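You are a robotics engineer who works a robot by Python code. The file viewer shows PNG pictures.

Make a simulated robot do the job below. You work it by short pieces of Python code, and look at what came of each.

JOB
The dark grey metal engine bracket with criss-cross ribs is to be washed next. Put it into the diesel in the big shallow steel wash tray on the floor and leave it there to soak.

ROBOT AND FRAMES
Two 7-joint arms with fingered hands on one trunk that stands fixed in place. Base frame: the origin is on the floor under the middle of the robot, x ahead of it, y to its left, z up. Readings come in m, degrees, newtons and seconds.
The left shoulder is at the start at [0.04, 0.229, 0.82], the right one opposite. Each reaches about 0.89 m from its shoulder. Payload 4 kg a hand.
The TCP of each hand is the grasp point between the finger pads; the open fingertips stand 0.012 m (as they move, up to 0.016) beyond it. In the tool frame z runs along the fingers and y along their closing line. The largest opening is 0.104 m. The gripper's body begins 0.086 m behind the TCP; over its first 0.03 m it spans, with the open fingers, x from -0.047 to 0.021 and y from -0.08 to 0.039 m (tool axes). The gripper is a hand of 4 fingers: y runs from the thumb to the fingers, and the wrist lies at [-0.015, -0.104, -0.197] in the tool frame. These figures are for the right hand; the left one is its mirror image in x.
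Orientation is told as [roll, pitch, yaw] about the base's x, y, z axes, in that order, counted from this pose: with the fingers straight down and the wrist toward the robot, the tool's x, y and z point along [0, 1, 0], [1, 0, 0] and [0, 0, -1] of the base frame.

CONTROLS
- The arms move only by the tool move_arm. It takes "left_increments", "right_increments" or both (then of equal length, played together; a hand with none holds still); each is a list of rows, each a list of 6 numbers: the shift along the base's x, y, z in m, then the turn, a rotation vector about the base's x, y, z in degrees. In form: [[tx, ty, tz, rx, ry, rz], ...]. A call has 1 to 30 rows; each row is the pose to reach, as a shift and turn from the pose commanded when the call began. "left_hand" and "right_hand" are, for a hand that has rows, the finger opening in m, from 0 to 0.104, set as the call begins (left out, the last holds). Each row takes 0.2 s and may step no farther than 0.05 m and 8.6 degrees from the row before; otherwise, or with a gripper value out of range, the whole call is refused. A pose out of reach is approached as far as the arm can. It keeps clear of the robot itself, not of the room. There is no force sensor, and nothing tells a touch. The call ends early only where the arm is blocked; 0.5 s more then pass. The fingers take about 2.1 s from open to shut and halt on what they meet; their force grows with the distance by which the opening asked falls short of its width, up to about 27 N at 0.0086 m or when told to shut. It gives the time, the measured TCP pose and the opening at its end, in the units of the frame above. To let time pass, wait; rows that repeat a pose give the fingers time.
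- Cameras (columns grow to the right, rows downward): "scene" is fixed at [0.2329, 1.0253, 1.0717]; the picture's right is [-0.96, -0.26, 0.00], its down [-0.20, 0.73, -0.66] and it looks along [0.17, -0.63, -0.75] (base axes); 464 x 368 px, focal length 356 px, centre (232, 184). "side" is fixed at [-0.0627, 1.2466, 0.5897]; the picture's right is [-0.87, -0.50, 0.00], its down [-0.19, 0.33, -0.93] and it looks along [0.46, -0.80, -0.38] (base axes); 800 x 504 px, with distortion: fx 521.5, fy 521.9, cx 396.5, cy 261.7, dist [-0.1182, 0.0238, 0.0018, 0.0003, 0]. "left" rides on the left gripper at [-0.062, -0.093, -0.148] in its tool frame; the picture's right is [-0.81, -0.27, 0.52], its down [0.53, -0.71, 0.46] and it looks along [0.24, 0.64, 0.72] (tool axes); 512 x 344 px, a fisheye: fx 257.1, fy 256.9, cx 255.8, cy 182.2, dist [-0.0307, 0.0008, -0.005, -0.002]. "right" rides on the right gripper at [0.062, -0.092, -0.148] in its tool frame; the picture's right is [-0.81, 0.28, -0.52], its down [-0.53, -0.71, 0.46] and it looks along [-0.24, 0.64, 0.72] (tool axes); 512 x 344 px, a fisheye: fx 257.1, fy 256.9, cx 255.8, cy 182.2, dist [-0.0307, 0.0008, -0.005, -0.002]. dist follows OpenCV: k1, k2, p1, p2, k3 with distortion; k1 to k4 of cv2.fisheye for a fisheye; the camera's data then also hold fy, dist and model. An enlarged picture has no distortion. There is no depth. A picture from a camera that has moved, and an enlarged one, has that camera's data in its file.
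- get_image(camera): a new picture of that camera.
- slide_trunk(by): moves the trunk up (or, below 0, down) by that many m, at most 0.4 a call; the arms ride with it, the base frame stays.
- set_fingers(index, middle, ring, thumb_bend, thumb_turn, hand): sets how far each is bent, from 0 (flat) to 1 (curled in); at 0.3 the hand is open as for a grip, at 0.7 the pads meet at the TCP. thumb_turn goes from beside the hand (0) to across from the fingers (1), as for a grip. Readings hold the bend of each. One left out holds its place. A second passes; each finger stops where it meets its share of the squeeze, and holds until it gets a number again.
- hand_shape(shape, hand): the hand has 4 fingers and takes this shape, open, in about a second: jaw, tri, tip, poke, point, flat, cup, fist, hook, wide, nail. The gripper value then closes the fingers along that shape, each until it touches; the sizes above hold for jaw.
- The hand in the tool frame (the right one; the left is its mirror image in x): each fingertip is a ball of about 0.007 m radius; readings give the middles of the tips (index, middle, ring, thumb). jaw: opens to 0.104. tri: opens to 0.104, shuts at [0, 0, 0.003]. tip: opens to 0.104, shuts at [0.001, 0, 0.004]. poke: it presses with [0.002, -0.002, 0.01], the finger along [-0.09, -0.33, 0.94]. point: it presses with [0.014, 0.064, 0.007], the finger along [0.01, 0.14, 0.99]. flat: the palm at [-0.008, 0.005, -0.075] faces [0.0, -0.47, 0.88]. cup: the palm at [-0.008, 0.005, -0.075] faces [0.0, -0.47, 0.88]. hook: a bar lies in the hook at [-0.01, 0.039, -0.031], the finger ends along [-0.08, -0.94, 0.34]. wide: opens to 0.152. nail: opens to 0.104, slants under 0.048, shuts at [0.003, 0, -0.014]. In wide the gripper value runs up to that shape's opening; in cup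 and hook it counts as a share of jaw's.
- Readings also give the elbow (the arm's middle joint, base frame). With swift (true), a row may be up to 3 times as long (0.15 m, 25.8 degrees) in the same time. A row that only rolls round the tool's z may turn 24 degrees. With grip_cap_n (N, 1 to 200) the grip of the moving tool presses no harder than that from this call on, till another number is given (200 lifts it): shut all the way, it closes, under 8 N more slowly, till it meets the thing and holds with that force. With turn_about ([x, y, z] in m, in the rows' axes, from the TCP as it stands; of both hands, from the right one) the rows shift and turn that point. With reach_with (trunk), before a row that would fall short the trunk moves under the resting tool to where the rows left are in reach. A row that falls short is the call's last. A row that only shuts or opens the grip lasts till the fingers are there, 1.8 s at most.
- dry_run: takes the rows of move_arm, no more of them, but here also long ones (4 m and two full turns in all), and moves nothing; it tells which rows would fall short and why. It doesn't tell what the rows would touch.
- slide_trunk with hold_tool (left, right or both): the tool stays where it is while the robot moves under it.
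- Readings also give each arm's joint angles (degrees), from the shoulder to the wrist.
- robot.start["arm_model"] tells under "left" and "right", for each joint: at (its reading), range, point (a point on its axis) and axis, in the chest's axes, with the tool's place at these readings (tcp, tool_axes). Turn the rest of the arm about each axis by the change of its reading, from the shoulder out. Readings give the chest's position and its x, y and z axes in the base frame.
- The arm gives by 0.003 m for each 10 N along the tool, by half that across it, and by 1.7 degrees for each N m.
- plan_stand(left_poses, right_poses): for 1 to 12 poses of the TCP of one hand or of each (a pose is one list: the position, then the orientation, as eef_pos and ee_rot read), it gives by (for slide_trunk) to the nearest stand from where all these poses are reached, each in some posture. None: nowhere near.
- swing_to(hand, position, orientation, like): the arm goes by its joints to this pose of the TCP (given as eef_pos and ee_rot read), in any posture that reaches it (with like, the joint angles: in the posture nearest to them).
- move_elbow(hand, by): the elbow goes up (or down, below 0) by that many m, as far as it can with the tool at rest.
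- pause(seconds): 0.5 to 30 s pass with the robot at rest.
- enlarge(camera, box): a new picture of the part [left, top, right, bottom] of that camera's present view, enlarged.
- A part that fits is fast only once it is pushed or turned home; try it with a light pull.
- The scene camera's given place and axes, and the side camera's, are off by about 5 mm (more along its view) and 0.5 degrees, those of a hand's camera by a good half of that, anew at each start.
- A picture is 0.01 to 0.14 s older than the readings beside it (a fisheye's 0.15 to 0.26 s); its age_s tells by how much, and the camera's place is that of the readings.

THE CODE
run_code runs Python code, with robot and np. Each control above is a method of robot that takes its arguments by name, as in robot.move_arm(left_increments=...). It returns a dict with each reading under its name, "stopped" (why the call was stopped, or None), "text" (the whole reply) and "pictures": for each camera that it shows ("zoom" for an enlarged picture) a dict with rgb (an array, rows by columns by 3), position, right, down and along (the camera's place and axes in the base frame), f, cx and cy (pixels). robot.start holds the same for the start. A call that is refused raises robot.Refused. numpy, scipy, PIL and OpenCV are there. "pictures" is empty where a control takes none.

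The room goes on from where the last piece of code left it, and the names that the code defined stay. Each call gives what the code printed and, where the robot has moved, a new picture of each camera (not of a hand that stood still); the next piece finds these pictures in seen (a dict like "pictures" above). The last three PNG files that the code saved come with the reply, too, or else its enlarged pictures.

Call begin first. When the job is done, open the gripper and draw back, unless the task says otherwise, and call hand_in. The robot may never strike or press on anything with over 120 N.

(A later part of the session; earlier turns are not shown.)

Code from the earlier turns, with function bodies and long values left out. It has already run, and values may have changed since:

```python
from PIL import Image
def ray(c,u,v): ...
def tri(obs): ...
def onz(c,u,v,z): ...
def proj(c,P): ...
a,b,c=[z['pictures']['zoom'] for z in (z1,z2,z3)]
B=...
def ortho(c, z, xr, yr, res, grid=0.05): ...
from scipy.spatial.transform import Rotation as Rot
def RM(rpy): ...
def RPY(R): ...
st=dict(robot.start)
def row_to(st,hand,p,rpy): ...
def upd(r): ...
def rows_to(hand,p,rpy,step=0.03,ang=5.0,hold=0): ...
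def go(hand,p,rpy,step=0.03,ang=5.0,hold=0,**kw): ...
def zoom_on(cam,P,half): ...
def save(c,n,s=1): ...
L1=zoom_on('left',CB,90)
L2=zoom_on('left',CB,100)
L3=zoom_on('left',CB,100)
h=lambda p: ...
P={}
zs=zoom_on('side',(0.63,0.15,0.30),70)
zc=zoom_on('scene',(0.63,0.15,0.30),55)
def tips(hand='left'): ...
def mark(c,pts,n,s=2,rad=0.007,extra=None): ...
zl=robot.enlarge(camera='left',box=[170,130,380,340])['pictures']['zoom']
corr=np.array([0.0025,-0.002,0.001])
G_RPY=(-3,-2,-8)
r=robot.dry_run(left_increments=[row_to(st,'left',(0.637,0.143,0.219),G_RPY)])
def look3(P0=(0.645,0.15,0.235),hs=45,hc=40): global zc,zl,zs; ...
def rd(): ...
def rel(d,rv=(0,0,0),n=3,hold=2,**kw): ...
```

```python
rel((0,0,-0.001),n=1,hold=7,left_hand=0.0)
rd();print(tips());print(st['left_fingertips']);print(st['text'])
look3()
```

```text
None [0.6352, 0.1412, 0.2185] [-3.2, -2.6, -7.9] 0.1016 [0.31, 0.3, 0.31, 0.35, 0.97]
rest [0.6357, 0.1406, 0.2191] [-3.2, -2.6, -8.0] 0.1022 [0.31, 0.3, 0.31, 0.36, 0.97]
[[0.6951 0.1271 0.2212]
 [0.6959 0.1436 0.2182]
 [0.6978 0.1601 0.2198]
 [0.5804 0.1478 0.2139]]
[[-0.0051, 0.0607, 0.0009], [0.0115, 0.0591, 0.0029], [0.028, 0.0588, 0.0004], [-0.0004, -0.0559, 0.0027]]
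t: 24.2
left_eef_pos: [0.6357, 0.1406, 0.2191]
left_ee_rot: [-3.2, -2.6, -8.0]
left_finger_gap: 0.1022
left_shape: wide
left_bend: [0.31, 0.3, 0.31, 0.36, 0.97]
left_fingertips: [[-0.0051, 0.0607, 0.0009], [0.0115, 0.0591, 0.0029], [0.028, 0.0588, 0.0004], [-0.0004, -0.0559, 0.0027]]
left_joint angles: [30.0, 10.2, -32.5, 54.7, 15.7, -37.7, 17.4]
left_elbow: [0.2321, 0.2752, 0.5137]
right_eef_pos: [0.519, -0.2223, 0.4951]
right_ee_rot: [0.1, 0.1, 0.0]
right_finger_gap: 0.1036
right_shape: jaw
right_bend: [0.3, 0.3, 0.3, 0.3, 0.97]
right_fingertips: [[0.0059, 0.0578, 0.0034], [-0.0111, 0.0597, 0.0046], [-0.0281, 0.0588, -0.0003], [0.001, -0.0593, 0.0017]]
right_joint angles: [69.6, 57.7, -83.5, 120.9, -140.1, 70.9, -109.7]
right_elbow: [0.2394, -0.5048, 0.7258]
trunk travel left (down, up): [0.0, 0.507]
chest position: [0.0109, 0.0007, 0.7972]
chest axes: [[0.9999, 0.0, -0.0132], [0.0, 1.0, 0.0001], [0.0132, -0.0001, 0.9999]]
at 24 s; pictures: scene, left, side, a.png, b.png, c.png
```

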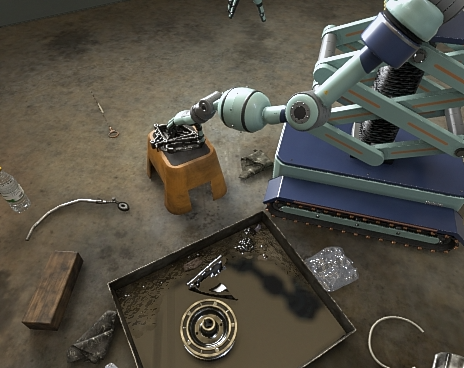

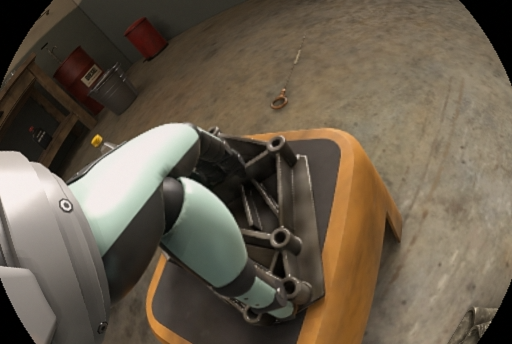

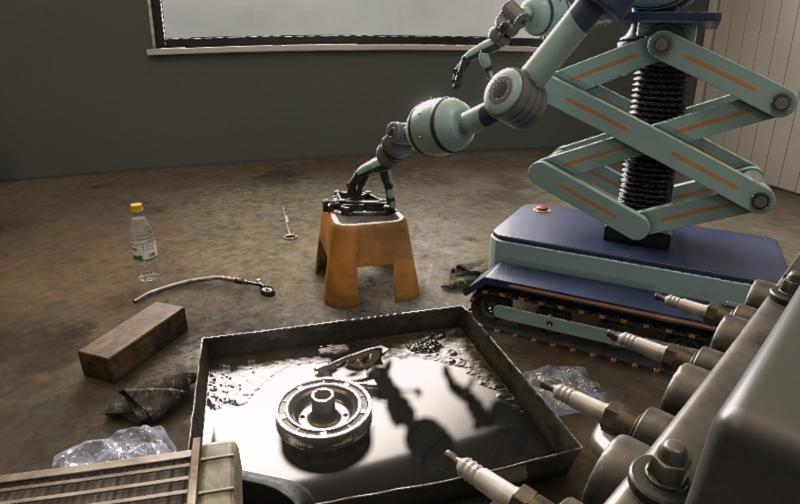

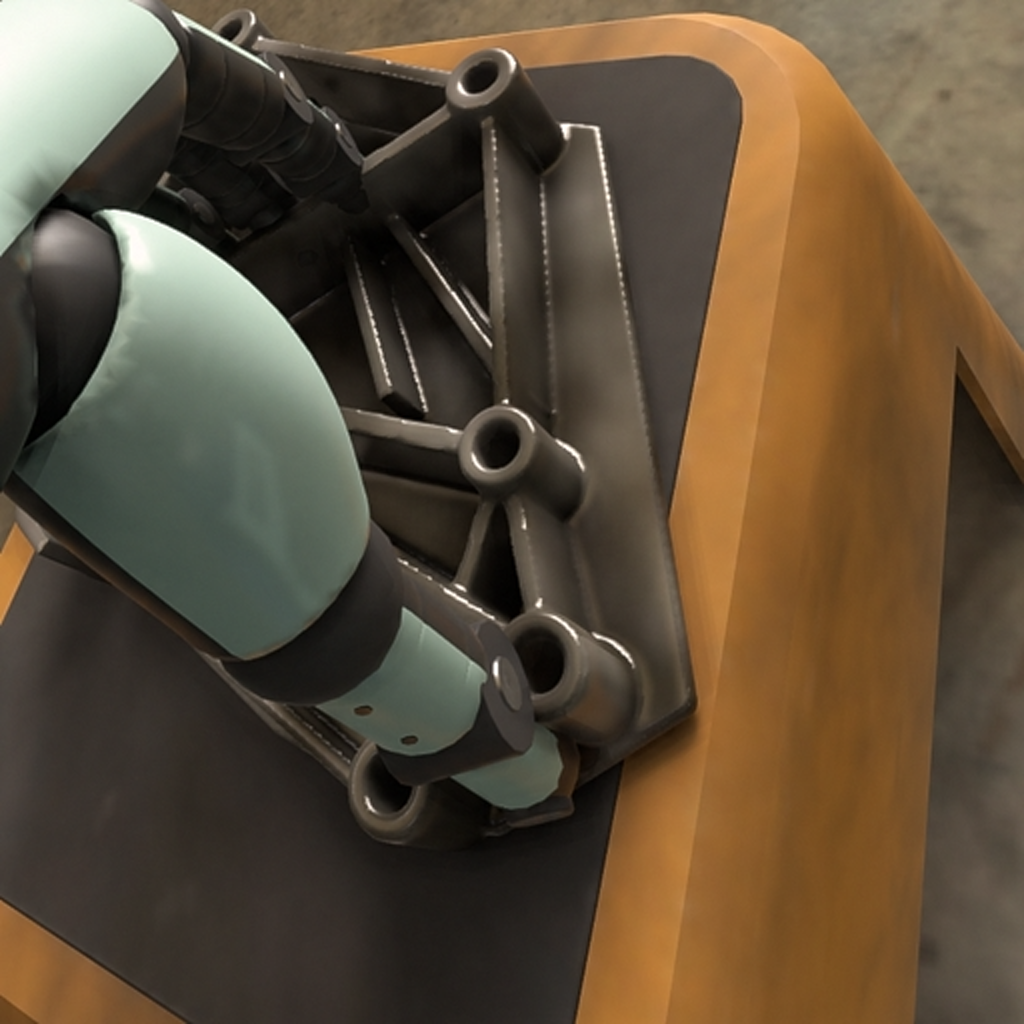

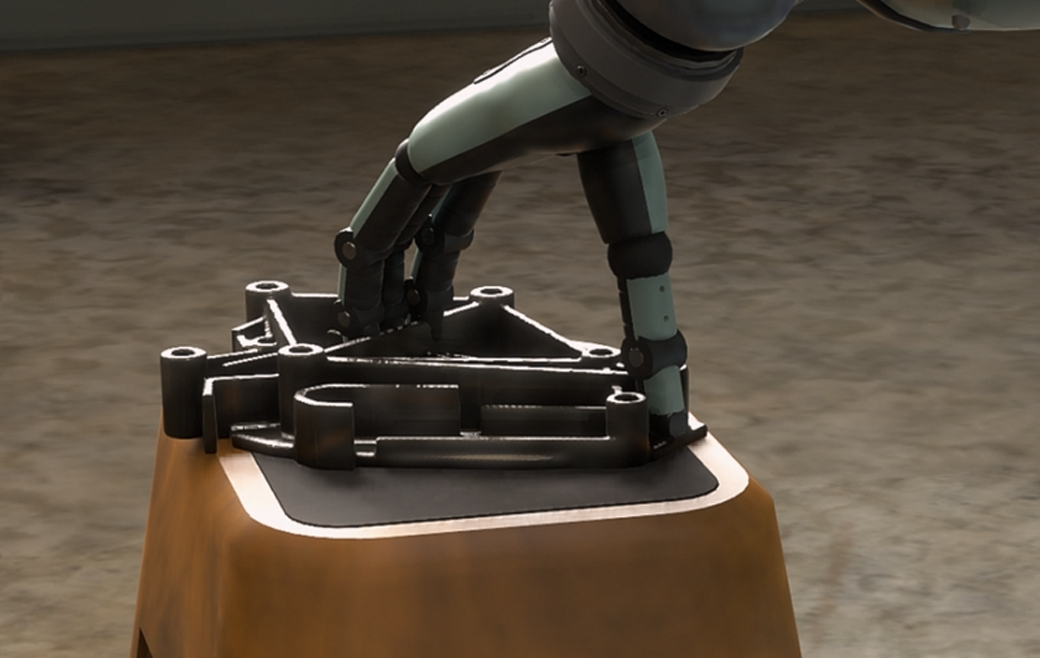

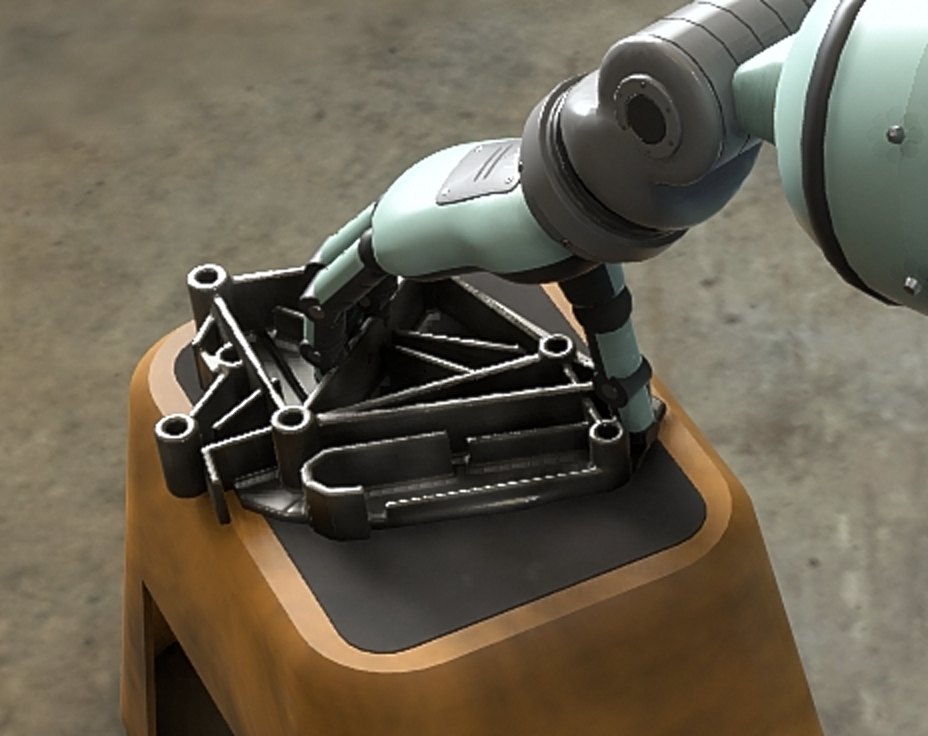

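```python
zl0=zl
grasp_pose=(np.array(st['left_eef_pos']),np.array(st['left_ee_rot']))
rel((0,0,0.02),n=5,hold=2)
rd();print(st['left_fingertips'])
look3((0.645,0.15,0.245))
```

```text
None [0.6355, 0.1419, 0.237] [-3.1, -2.8, -7.9] 0.02 [0.69, 0.71, 0.42, 0.82, 1.0]
rest [0.635, 0.141, 0.2414] [-3.1, -3.1, -7.9] 0.0059 [0.66, 0.7, 0.48, 0.69, 1.0]
[[-0.006, 0.0118, 0.0038], [0.0109, 0.0064, 0.0036], [0.0269, 0.0368, -0.0004], [0.0005, -0.0079, 0.0036]]
at 27 s; pictures: scene, left, side, a.png, b.png, c.png
```

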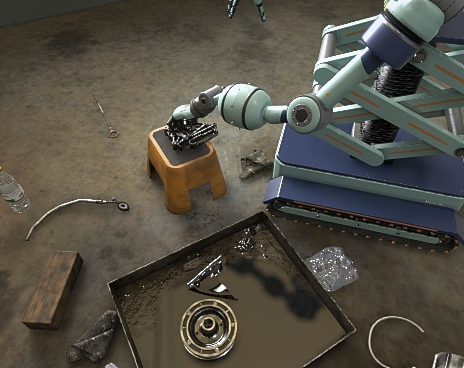

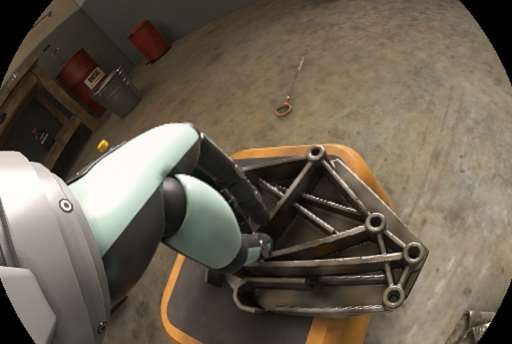

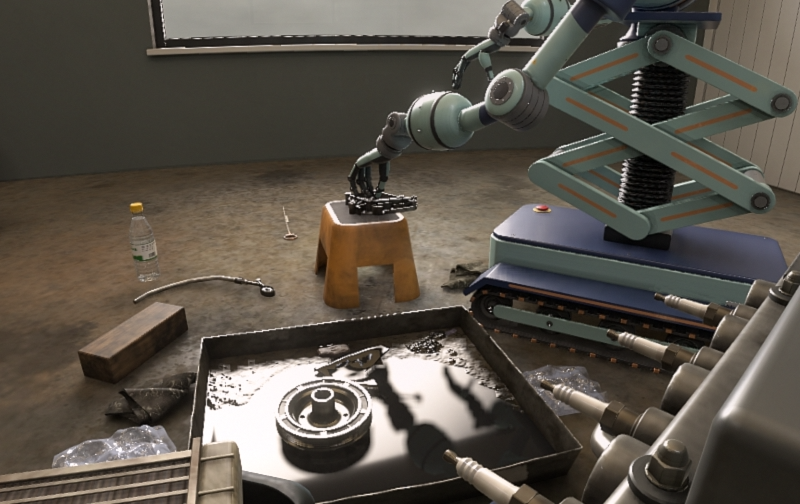

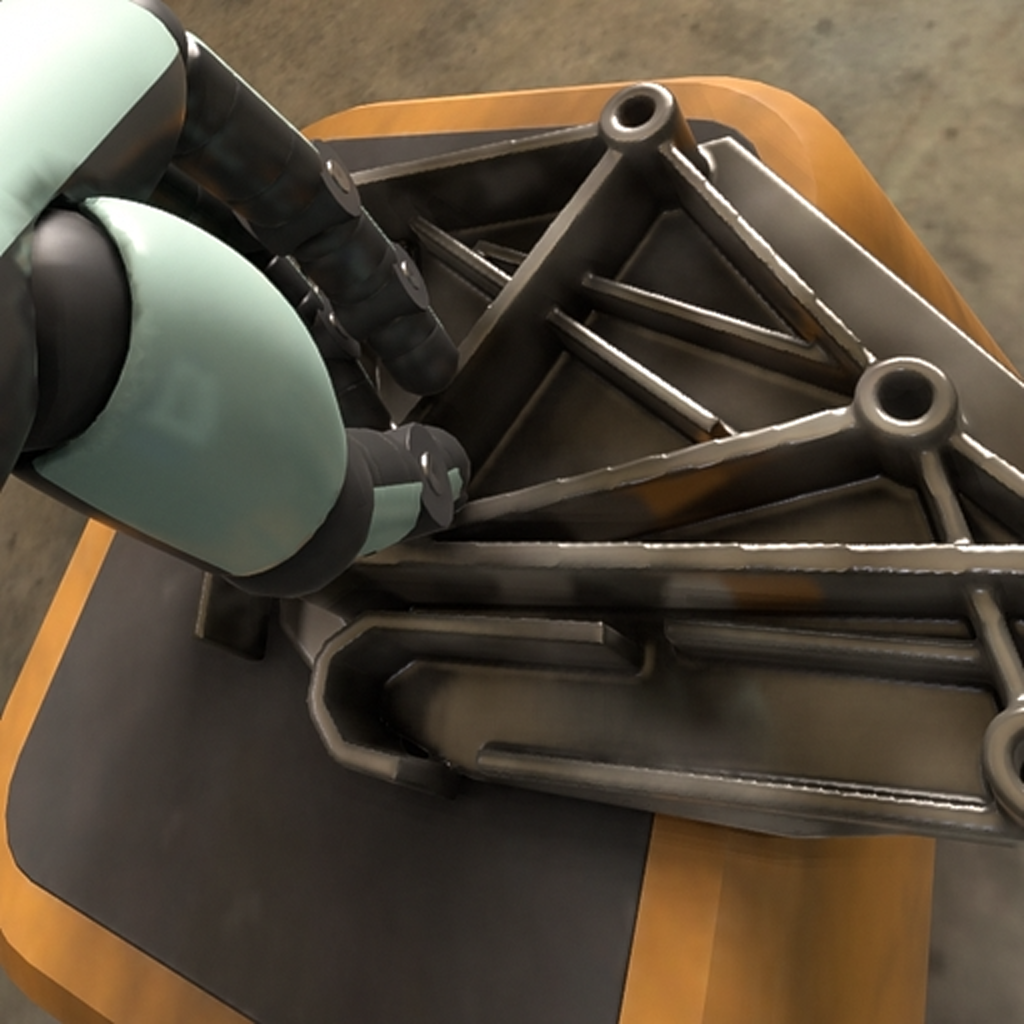

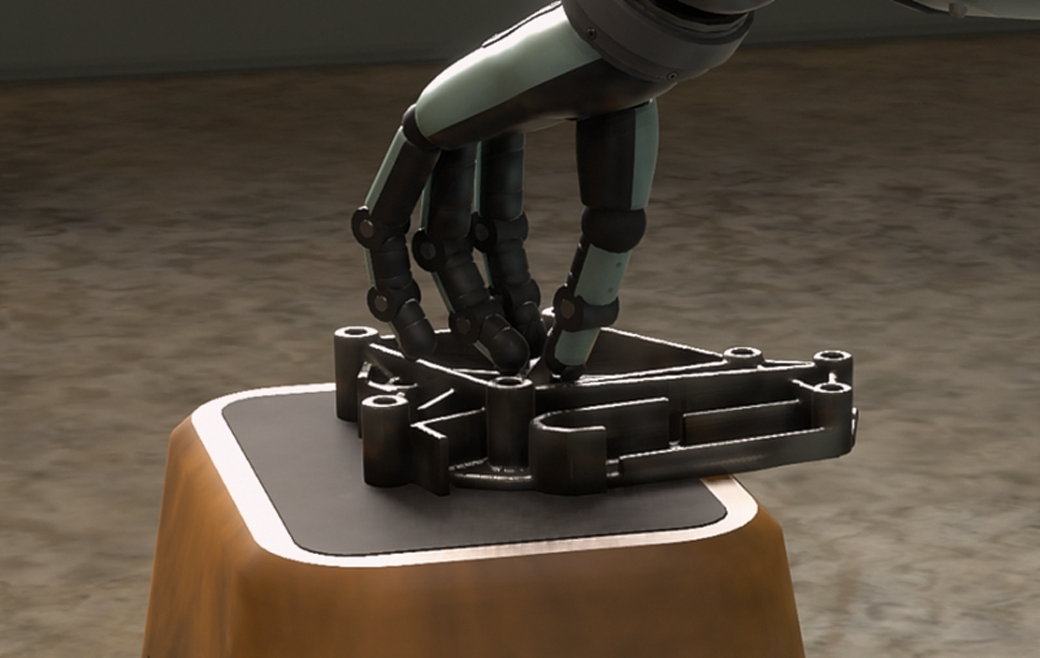

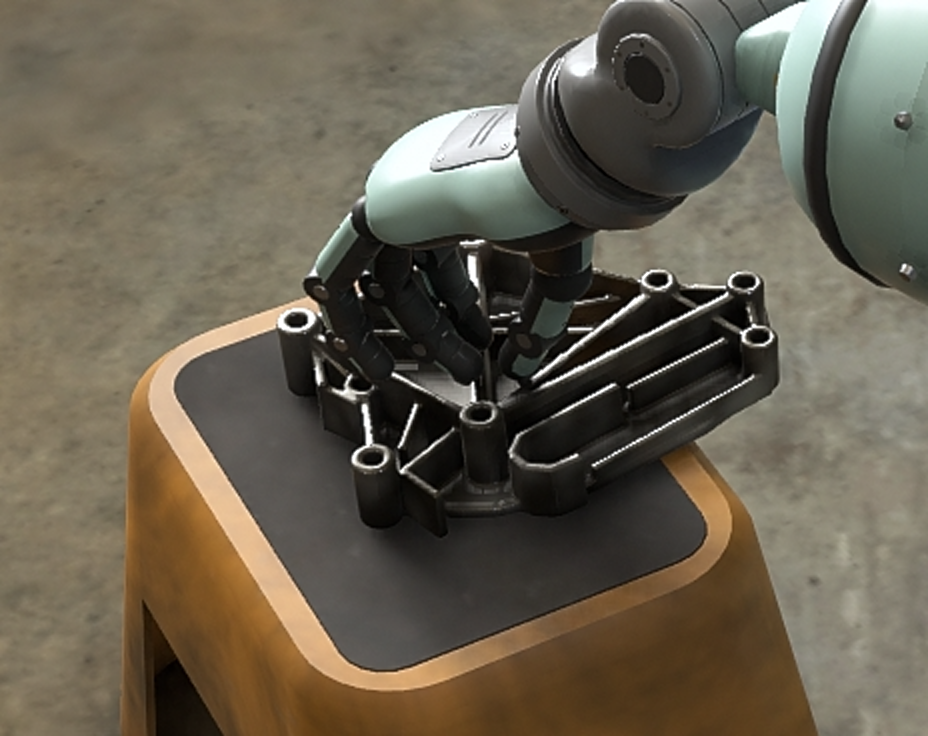

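```python
print(tips())
# calibrate the fixed cameras on the bosses as first measured
from scipy.optimize import least_squares
M={k:P[k]+corr for k in 'ABCDEFG'}
def fitrot(c,pts,uv):
    def f(w):
        Rr=Rot.from_rotvec([w[0],w[1],w[2]]).as_matrix()
        cc=dict(c);cc.update({k:Rr@c[k] for k in ('right','down','along')})
        return np.concatenate([(proj(cc,pts)-uv).ravel(),20*np.array(w)*10])
    s=least_squares(f,np.zeros(3));print(np.abs(s.fun).max());return Rot.from_rotvec(s.x).as_matrix()
pts=np.array([M[k] for k in 'ABCDEFG'])
Rsc=fitrot(a,pts,np.array([B[k][0] for k in 'ABCDEFG'],float))
Rsd=fitrot(b,pts,np.array([B[k][1] for k in 'ABCDEFG'],float))
def cal(c,Rr):
    cc=dict(c);cc.update({k:Rr@c[k] for k in ('right','down','along')});return cc
def fitpose(obs,x0=None):
    # obs: list of (camera, {boss:(u,v)})
    c0=pts.mean(0)
    def tf(x,p): return Rot.from_rotvec(x[3:]).apply(p-c0)+c0+x[:3]
    def f(x): return np.concatenate([(proj(c,tf(x,M[k]))[0]-np.array(uv)) for c,d in obs for k,uv in d.items()])
    s=least_squares(f,np.zeros(6) if x0 is None else x0);print('res',np.abs(s.fun).max(),'shift',s.x[:3],'rot',Rot.from_rotvec(s.x[3:]).as_euler('xyz',degrees=True))
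    return (lambda p:tf(s.x,np.array(p))),s.x
sc=lambda p,s:((p[0]+0.5)/s-0.5,(p[1]+0.5)/s-0.5)
dS={'A':(356,331),'C':(386,400),'D':(510,382),'E':(742,352),'F':(833,355),'G':(832,387)}
dC={'A':(297,319),'C':(371,457),'D':(479,412),'E':(657,279),'F':(746,281),'G':(758,336)}
tf,xx=fitpose([(cal(zs,Rsd),{k:sc(v,1.3) for k,v in dS.items()}),(cal(zc,Rsc),{k:sc(v,2) for k,v in dC.items()})])
for k in 'ABCDEFG': print(k,tf(M[k]))
COM0=np.array([0.675,0.156,0.212]);print('com',tf(COM0))
Image.fromarray(ortho(cal(zc,Rsc),0.2,(0.5,0.80),(0.0,0.30),0.0004,0.02)).save('o1.png')
Image.fromarray(ortho(L1,0.199,(0.5,0.80),(0.0,0.30),0.0004,0.02)).save('o2.png')
zr=robot.enlarge(camera='right',box=[0,60,130,190])['pictures']['zoom'];save(zr,'a.png',2)
```

```text
[[0.646  0.1332 0.2386]
 [0.643  0.1507 0.2376]
 [0.6751 0.1626 0.2423]
 [0.6274 0.1424 0.2374]]
1.692737866980508
3.7693366812687827
res 2.354913331865589 shift [-0.0372 -0.0404 -0.0001] rot [ 0.3861  0.3458 26.7639]
A [0.72   0.1362 0.2336]
B [0.6738 0.0663 0.2319]
C [0.6649 0.198  0.2312]
D [0.6333 0.1692 0.233 ]
E [0.596  0.0678 0.2256]
F [0.5619 0.0616 0.229 ]
G [0.5481 0.0875 0.2241]
com [0.6352 0.1196 0.2119]
at 27 s; pictures: o1.png, o2.png, a.png
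```

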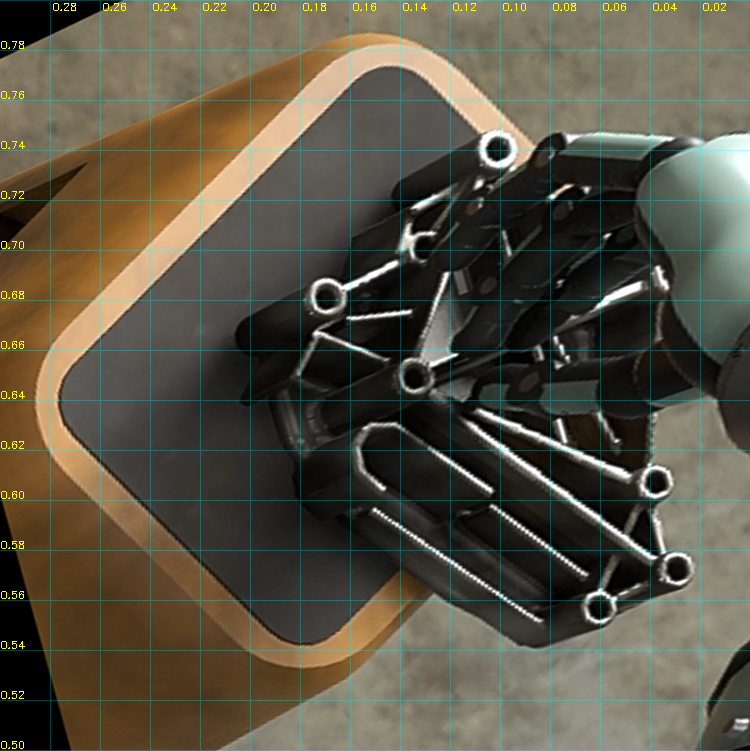

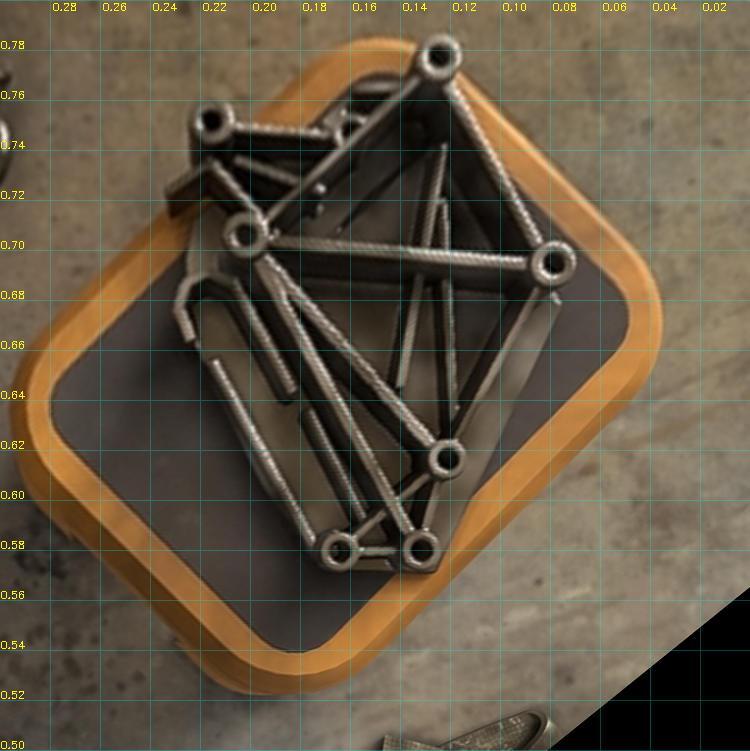

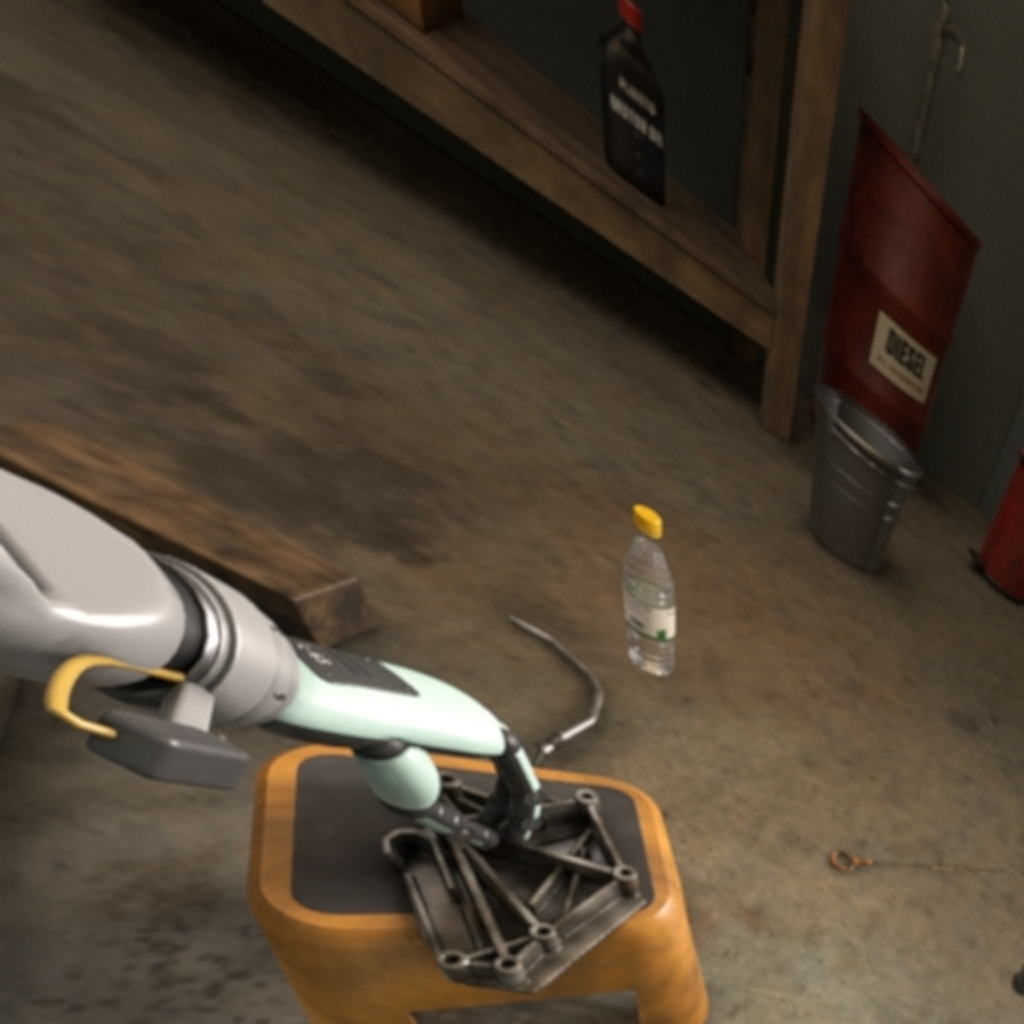

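```python
rel((0,0,0.04),n=8,hold=1)
r=upd(robot.hand_shape(shape='wide',hand='left'))
go('left',(0.66,0.16,0.31),(0,0,-20),step=0.02,hold=2,left_hand=0.12)
rd()
zl=robot.enlarge(camera='left',box=[230,120,450,340])['pictures']['zoom'];save(zl,'a.png',2)
zs=zoom_on('side',(0.63,0.12,0.22),45);save(zs,'b.png',1.3)
zc=zoom_on('scene',(0.63,0.12,0.22),40);save(zc,'c.png',2)
for p,rpy in [((0.65,0.11,0.214),(0,0,-33)),((0.65,0.11,0.214),(5,0,-33)),((0.65,0.11,0.214),(8,-2,-33))]:
    print(p,rpy,robot.dry_run(left_increments=[row_to(st,'left',p,rpy)])['text'])
```

```text
None [0.6344, 0.1412, 0.2757] [-3.2, -2.7, -7.9] 0.0002 [0.7, 0.71, 0.71, 0.7, 1.0]
left None [0.6604, 0.1598, 0.3124] [0.0, 0.1, -20.2] 0.123 chest [0.0112, 0.0008, 0.7971]
rest [0.6603, 0.1596, 0.3122] [0.0, 0.1, -20.2] 0.1097 [0.33, 0.29, 0.25, 0.35, 0.98]
(0.65, 0.11, 0.214) (0, 0, -33) every row is in reach
left fingertips at the last pose, as now bent (base frame): [[0.7, 0.072, 0.213], [0.711, 0.085, 0.213], [0.722, 0.098, 0.217], [0.599, 0.144, 0.214]]
(0.65, 0.11, 0.214) (5, 0, -33) every row is in reach
left fingertips at the last pose, as now bent (base frame): [[0.7, 0.072, 0.213], [0.711, 0.085, 0.214], [0.722, 0.097, 0.22], [0.599, 0.144, 0.214]]
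(0.65, 0.11, 0.214) (8, -2, -33) every row is in reach
left fingertips at the last pose, as now bent (base frame): [[0.7, 0.072, 0.215], [0.71, 0.085, 0.217], [0.722, 0.097, 0.224], [0.599, 0.144, 0.212]]
at 32 s; pictures: scene, left, side, a.png, b.png, c.png
```

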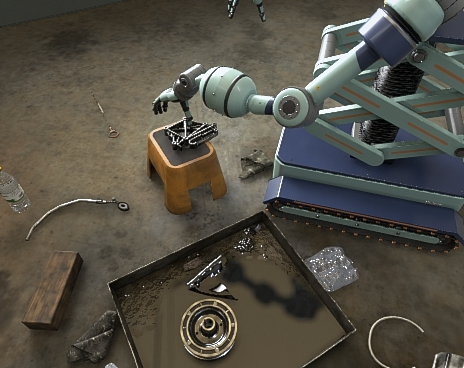

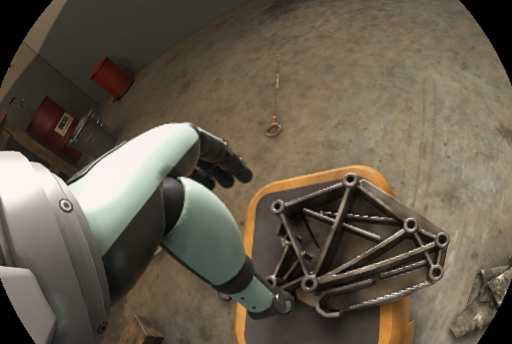

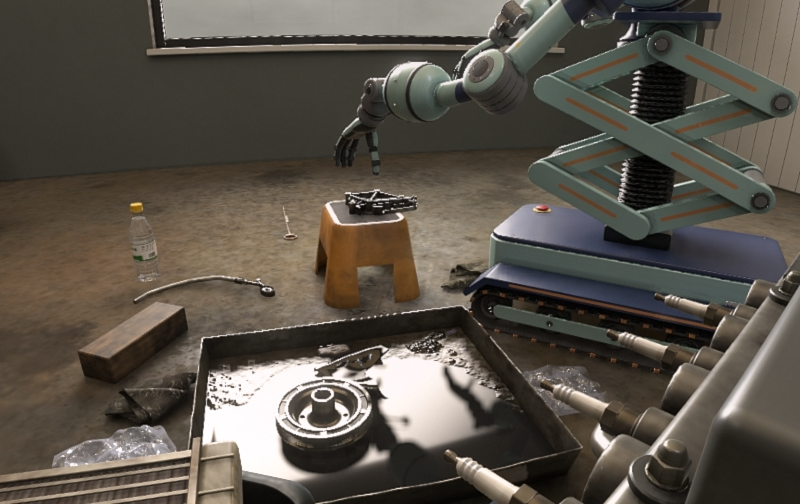

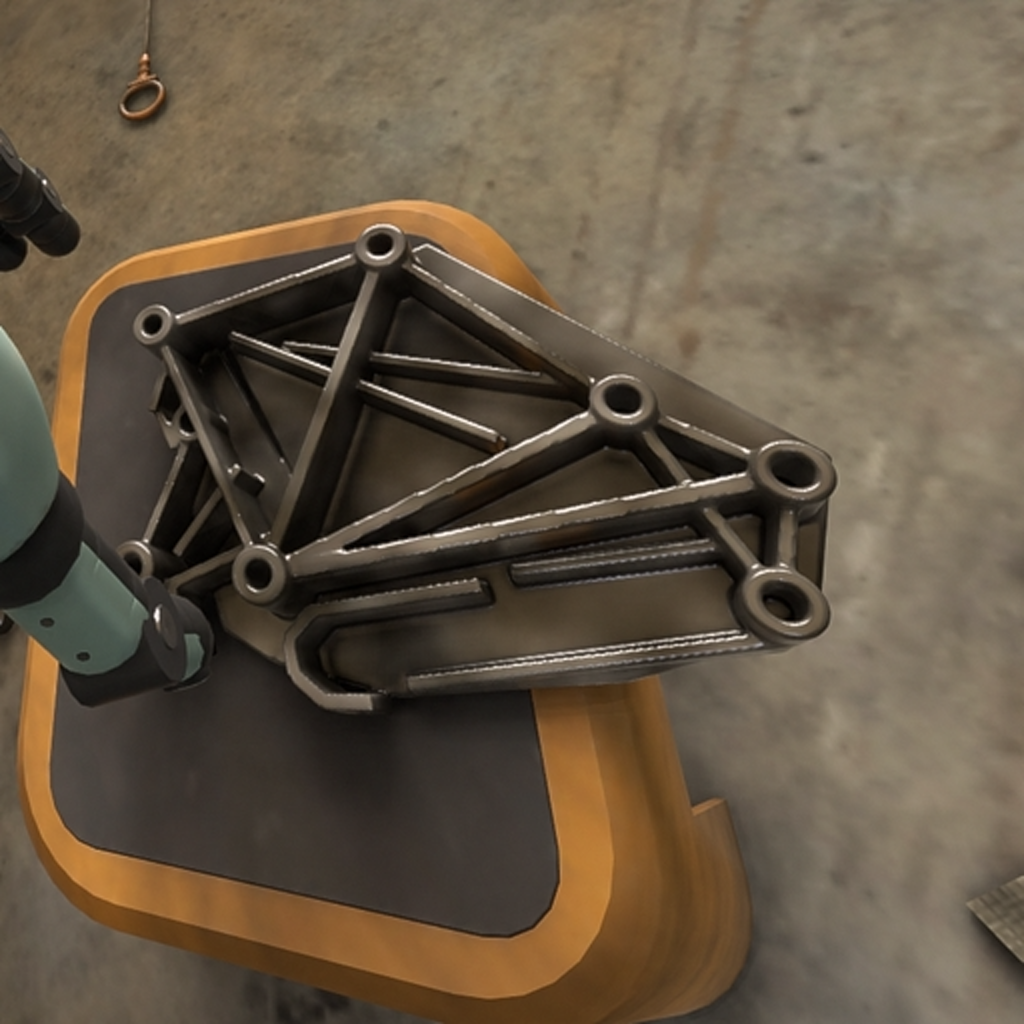

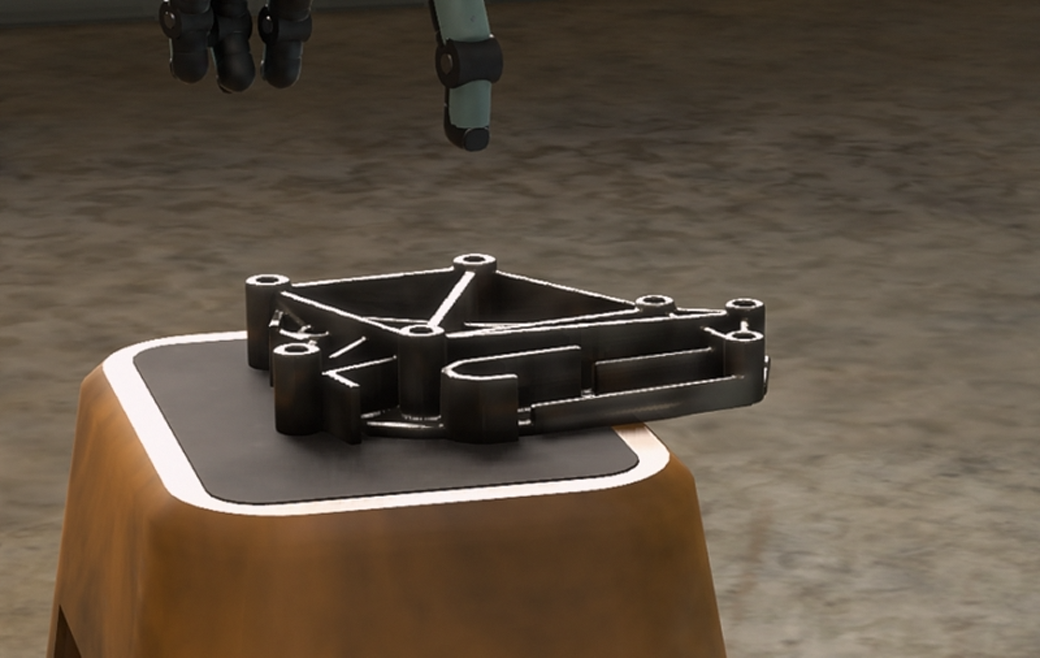

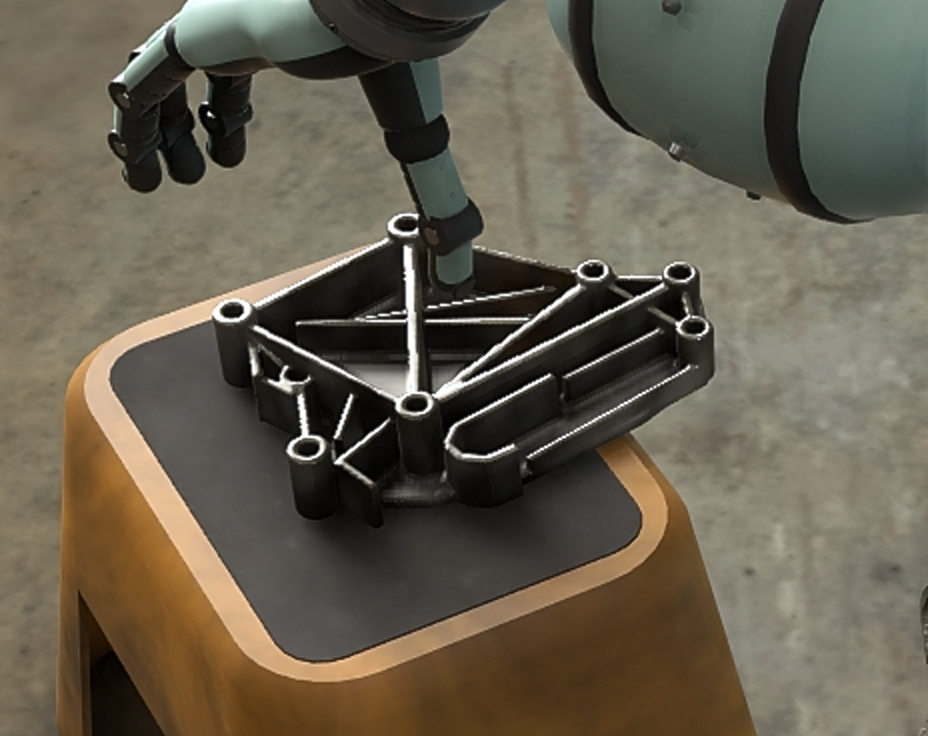

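```python
dL={'A':(153,324),'B':(380,245),'D':(260,573),'E':(623,399),'F':(793,469),'G':(783,601)}
dS={'A':(267,280),'B':(474,260),'C':(295,349),'D':(421,330),'E':(654,300),'F':(744,303),'G':(743,335)}
dC={'A':(232,311),'B':(405,225),'C':(307,446),'D':(414,403),'E':(594,270),'F':(680,272),'G':(693,326)}
tf,xx=fitpose([(cal(zs,Rsd),{k:sc(v,1.3) for k,v in dS.items()}),(cal(zc,Rsc),{k:sc(v,2) for k,v in dC.items()})],xx)
zlc=dict(zl);zlc['position']=zl['position']+Rot.from_euler('z',-20,degrees=True).apply(corr)
tfl,xl=fitpose([(zlc,{k:sc(v,2) for k,v in dL.items()})],xx)
for k in 'ABCDEFG': print(k,tf(M[k]),tfl(M[k]))
A_,B_=tf(M['A']),tf(M['B'])
t=(A_-B_);t[2]=0;t/=np.linalg.norm(t);n=np.array([t[1],-t[0],0]);print('t',t,'n',n,'yaw',np.degrees(np.arctan2(n[1],n[0])))
for k in P: 
    q=tf(P[k]+corr);print(k,np.round([(q-B_)@t,(q-B_)@n,q[2]],4))
q=tf(COM0);print('com',(q-B_)@t,(q-B_)@n)
rd();print(st['left_fingertips'])
Image.fromarray(ortho(zlc,0.225,(0.53,0.75),(0.02,0.24),0.0003,0.02)).save('o1.png')
```

```text
res 2.558306618705842 shift [-0.0367 -0.0403 -0.0003] rot [ 0.736   0.507  26.8347]
res 0.7028642127316971 shift [-0.0367 -0.0403 -0.0011] rot [-0.3627 -0.2205 27.0041]
A [0.7205 0.1364 0.2331] [0.7203 0.1368 0.2338]
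B [0.6744 0.0665 0.2313] [0.6744 0.0667 0.2318]
C [0.6653 0.1982 0.2312] [0.665  0.1983 0.2301]
D [0.6337 0.1693 0.233 ] [0.6335 0.1694 0.2316]
E [0.5965 0.0679 0.2254] [0.5967 0.0678 0.2244]
F [0.5625 0.0617 0.229 ] [0.5626 0.0615 0.2273]
G [0.5486 0.0876 0.2242] [0.5488 0.0873 0.222 ]
t [0.5506 0.8348 0.    ] n [ 0.8348 -0.5506  0.    ] yaw -33.41002276092443
A [ 0.0838 -0.      0.2331]
B [0.     0.     0.2313]
C [ 0.1049 -0.0801  0.2312]
D [ 0.0635 -0.0905  0.233 ]
E [-0.0417 -0.0657  0.2254]
F [-0.0656 -0.0908  0.229 ]
G [-0.0516 -0.1165  0.2242]
plate1 [-0.0129  0.0099  0.203 ]
plate2 [-0.0797 -0.0854  0.205 ]
ribend [-0.0101 -0.065   0.212 ]
wallend [ 0.0326 -0.121   0.2123]
r2end [ 0.0064 -0.1031  0.2255]
r3st [-0.0013 -0.0994  0.2132]
Uend [ 0.0432 -0.1262  0.2236]
fork [ 0.0423 -0.0883  0.2217]
com 0.023140069329398178 -0.06170315242334082
rest [0.6603, 0.1596, 0.3122] [0.0, 0.1, -20.2] 0.1194 [0.26, 0.26, 0.25, 0.01, 0.98]
[[-0.0056, 0.0668, -0.0007], [0.0103, 0.0673, -0.0004], [0.0275, 0.0679, -0.0038], [-0.0002, -0.0676, -0.0029]]
at 32 s; pictures: scene, side, o1.png
```

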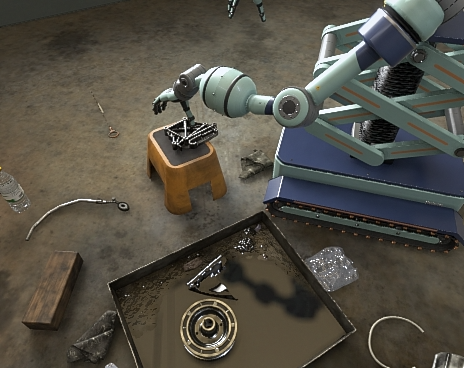

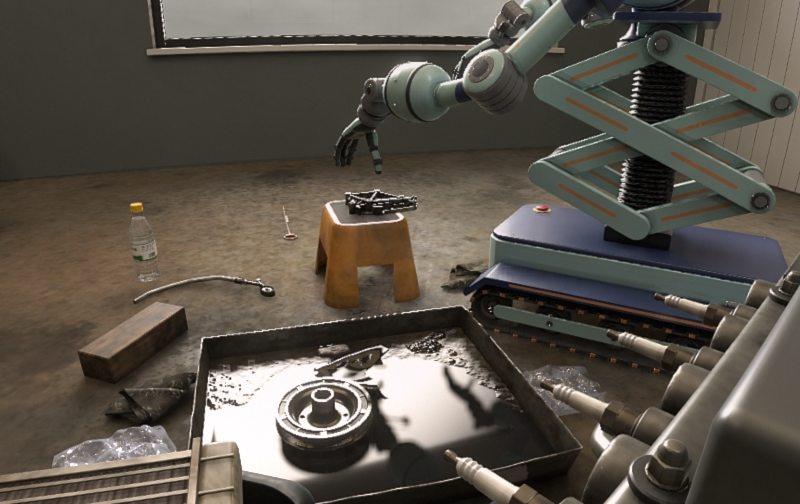

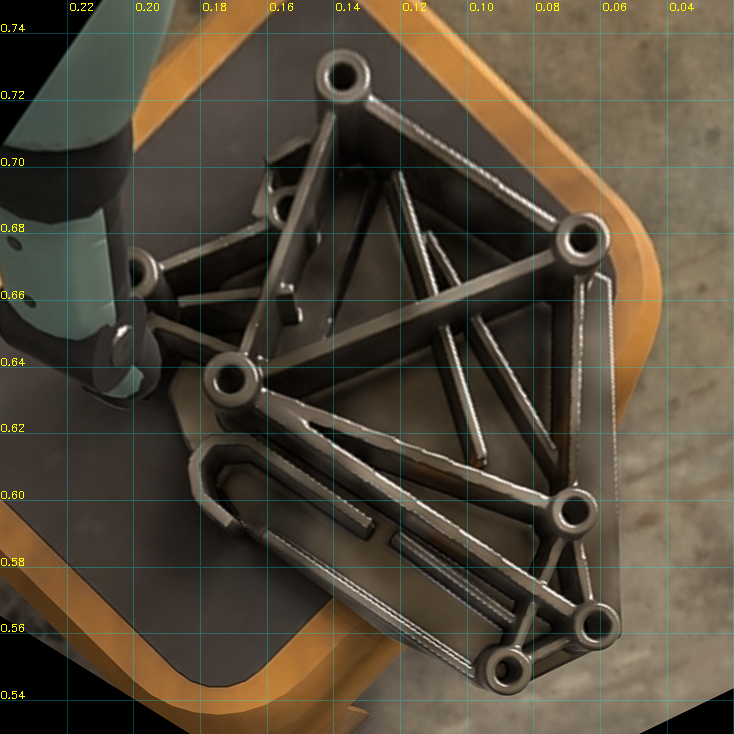

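```python
def tn(Q):
    Q=np.atleast_2d(Q);return np.stack([(Q-B_)@t,(Q-B_)@n,Q[:,2]],1)
Gp=B_+0.026*t-0.049*n;print(Gp)
go('left',(Gp[0],Gp[1],0.27),(0,0,-33.4),step=0.015,hold=3,left_hand=0.112)
rd()
go('left',(Gp[0],Gp[1],0.243),(0,0,-33.4),step=0.006,hold=2)
rd();print(tn(tips()))
look3((0.645,0.115,0.23))
```

```text
[0.6478 0.1152 0.2313]
left None [0.6488, 0.1158, 0.2704] [0.1, 0.1, -33.2] 0.1109 chest [0.0112, 0.0008, 0.7972]
rest [0.6488, 0.1158, 0.2705] [0.0, 0.0, -33.1] 0.1109 [0.28, 0.28, 0.27, 0.38, 0.97]
left None [0.6471, 0.1148, 0.2432] [-0.1, 0.0, -33.6] 0.1109 chest [0.0112, 0.0008, 0.7972]
rest [0.6471, 0.1149, 0.2433] [0.0, 0.0, -33.6] 0.1109 [0.28, 0.28, 0.27, 0.38, 0.97]
[[ 0.0192  0.0131  0.243 ]
 [ 0.0359  0.0137  0.2414]
 [ 0.0532  0.0144  0.2449]
 [ 0.0258 -0.1126  0.2435]]
at 36 s; pictures: scene, left, side, a.png, b.png, c.png
```

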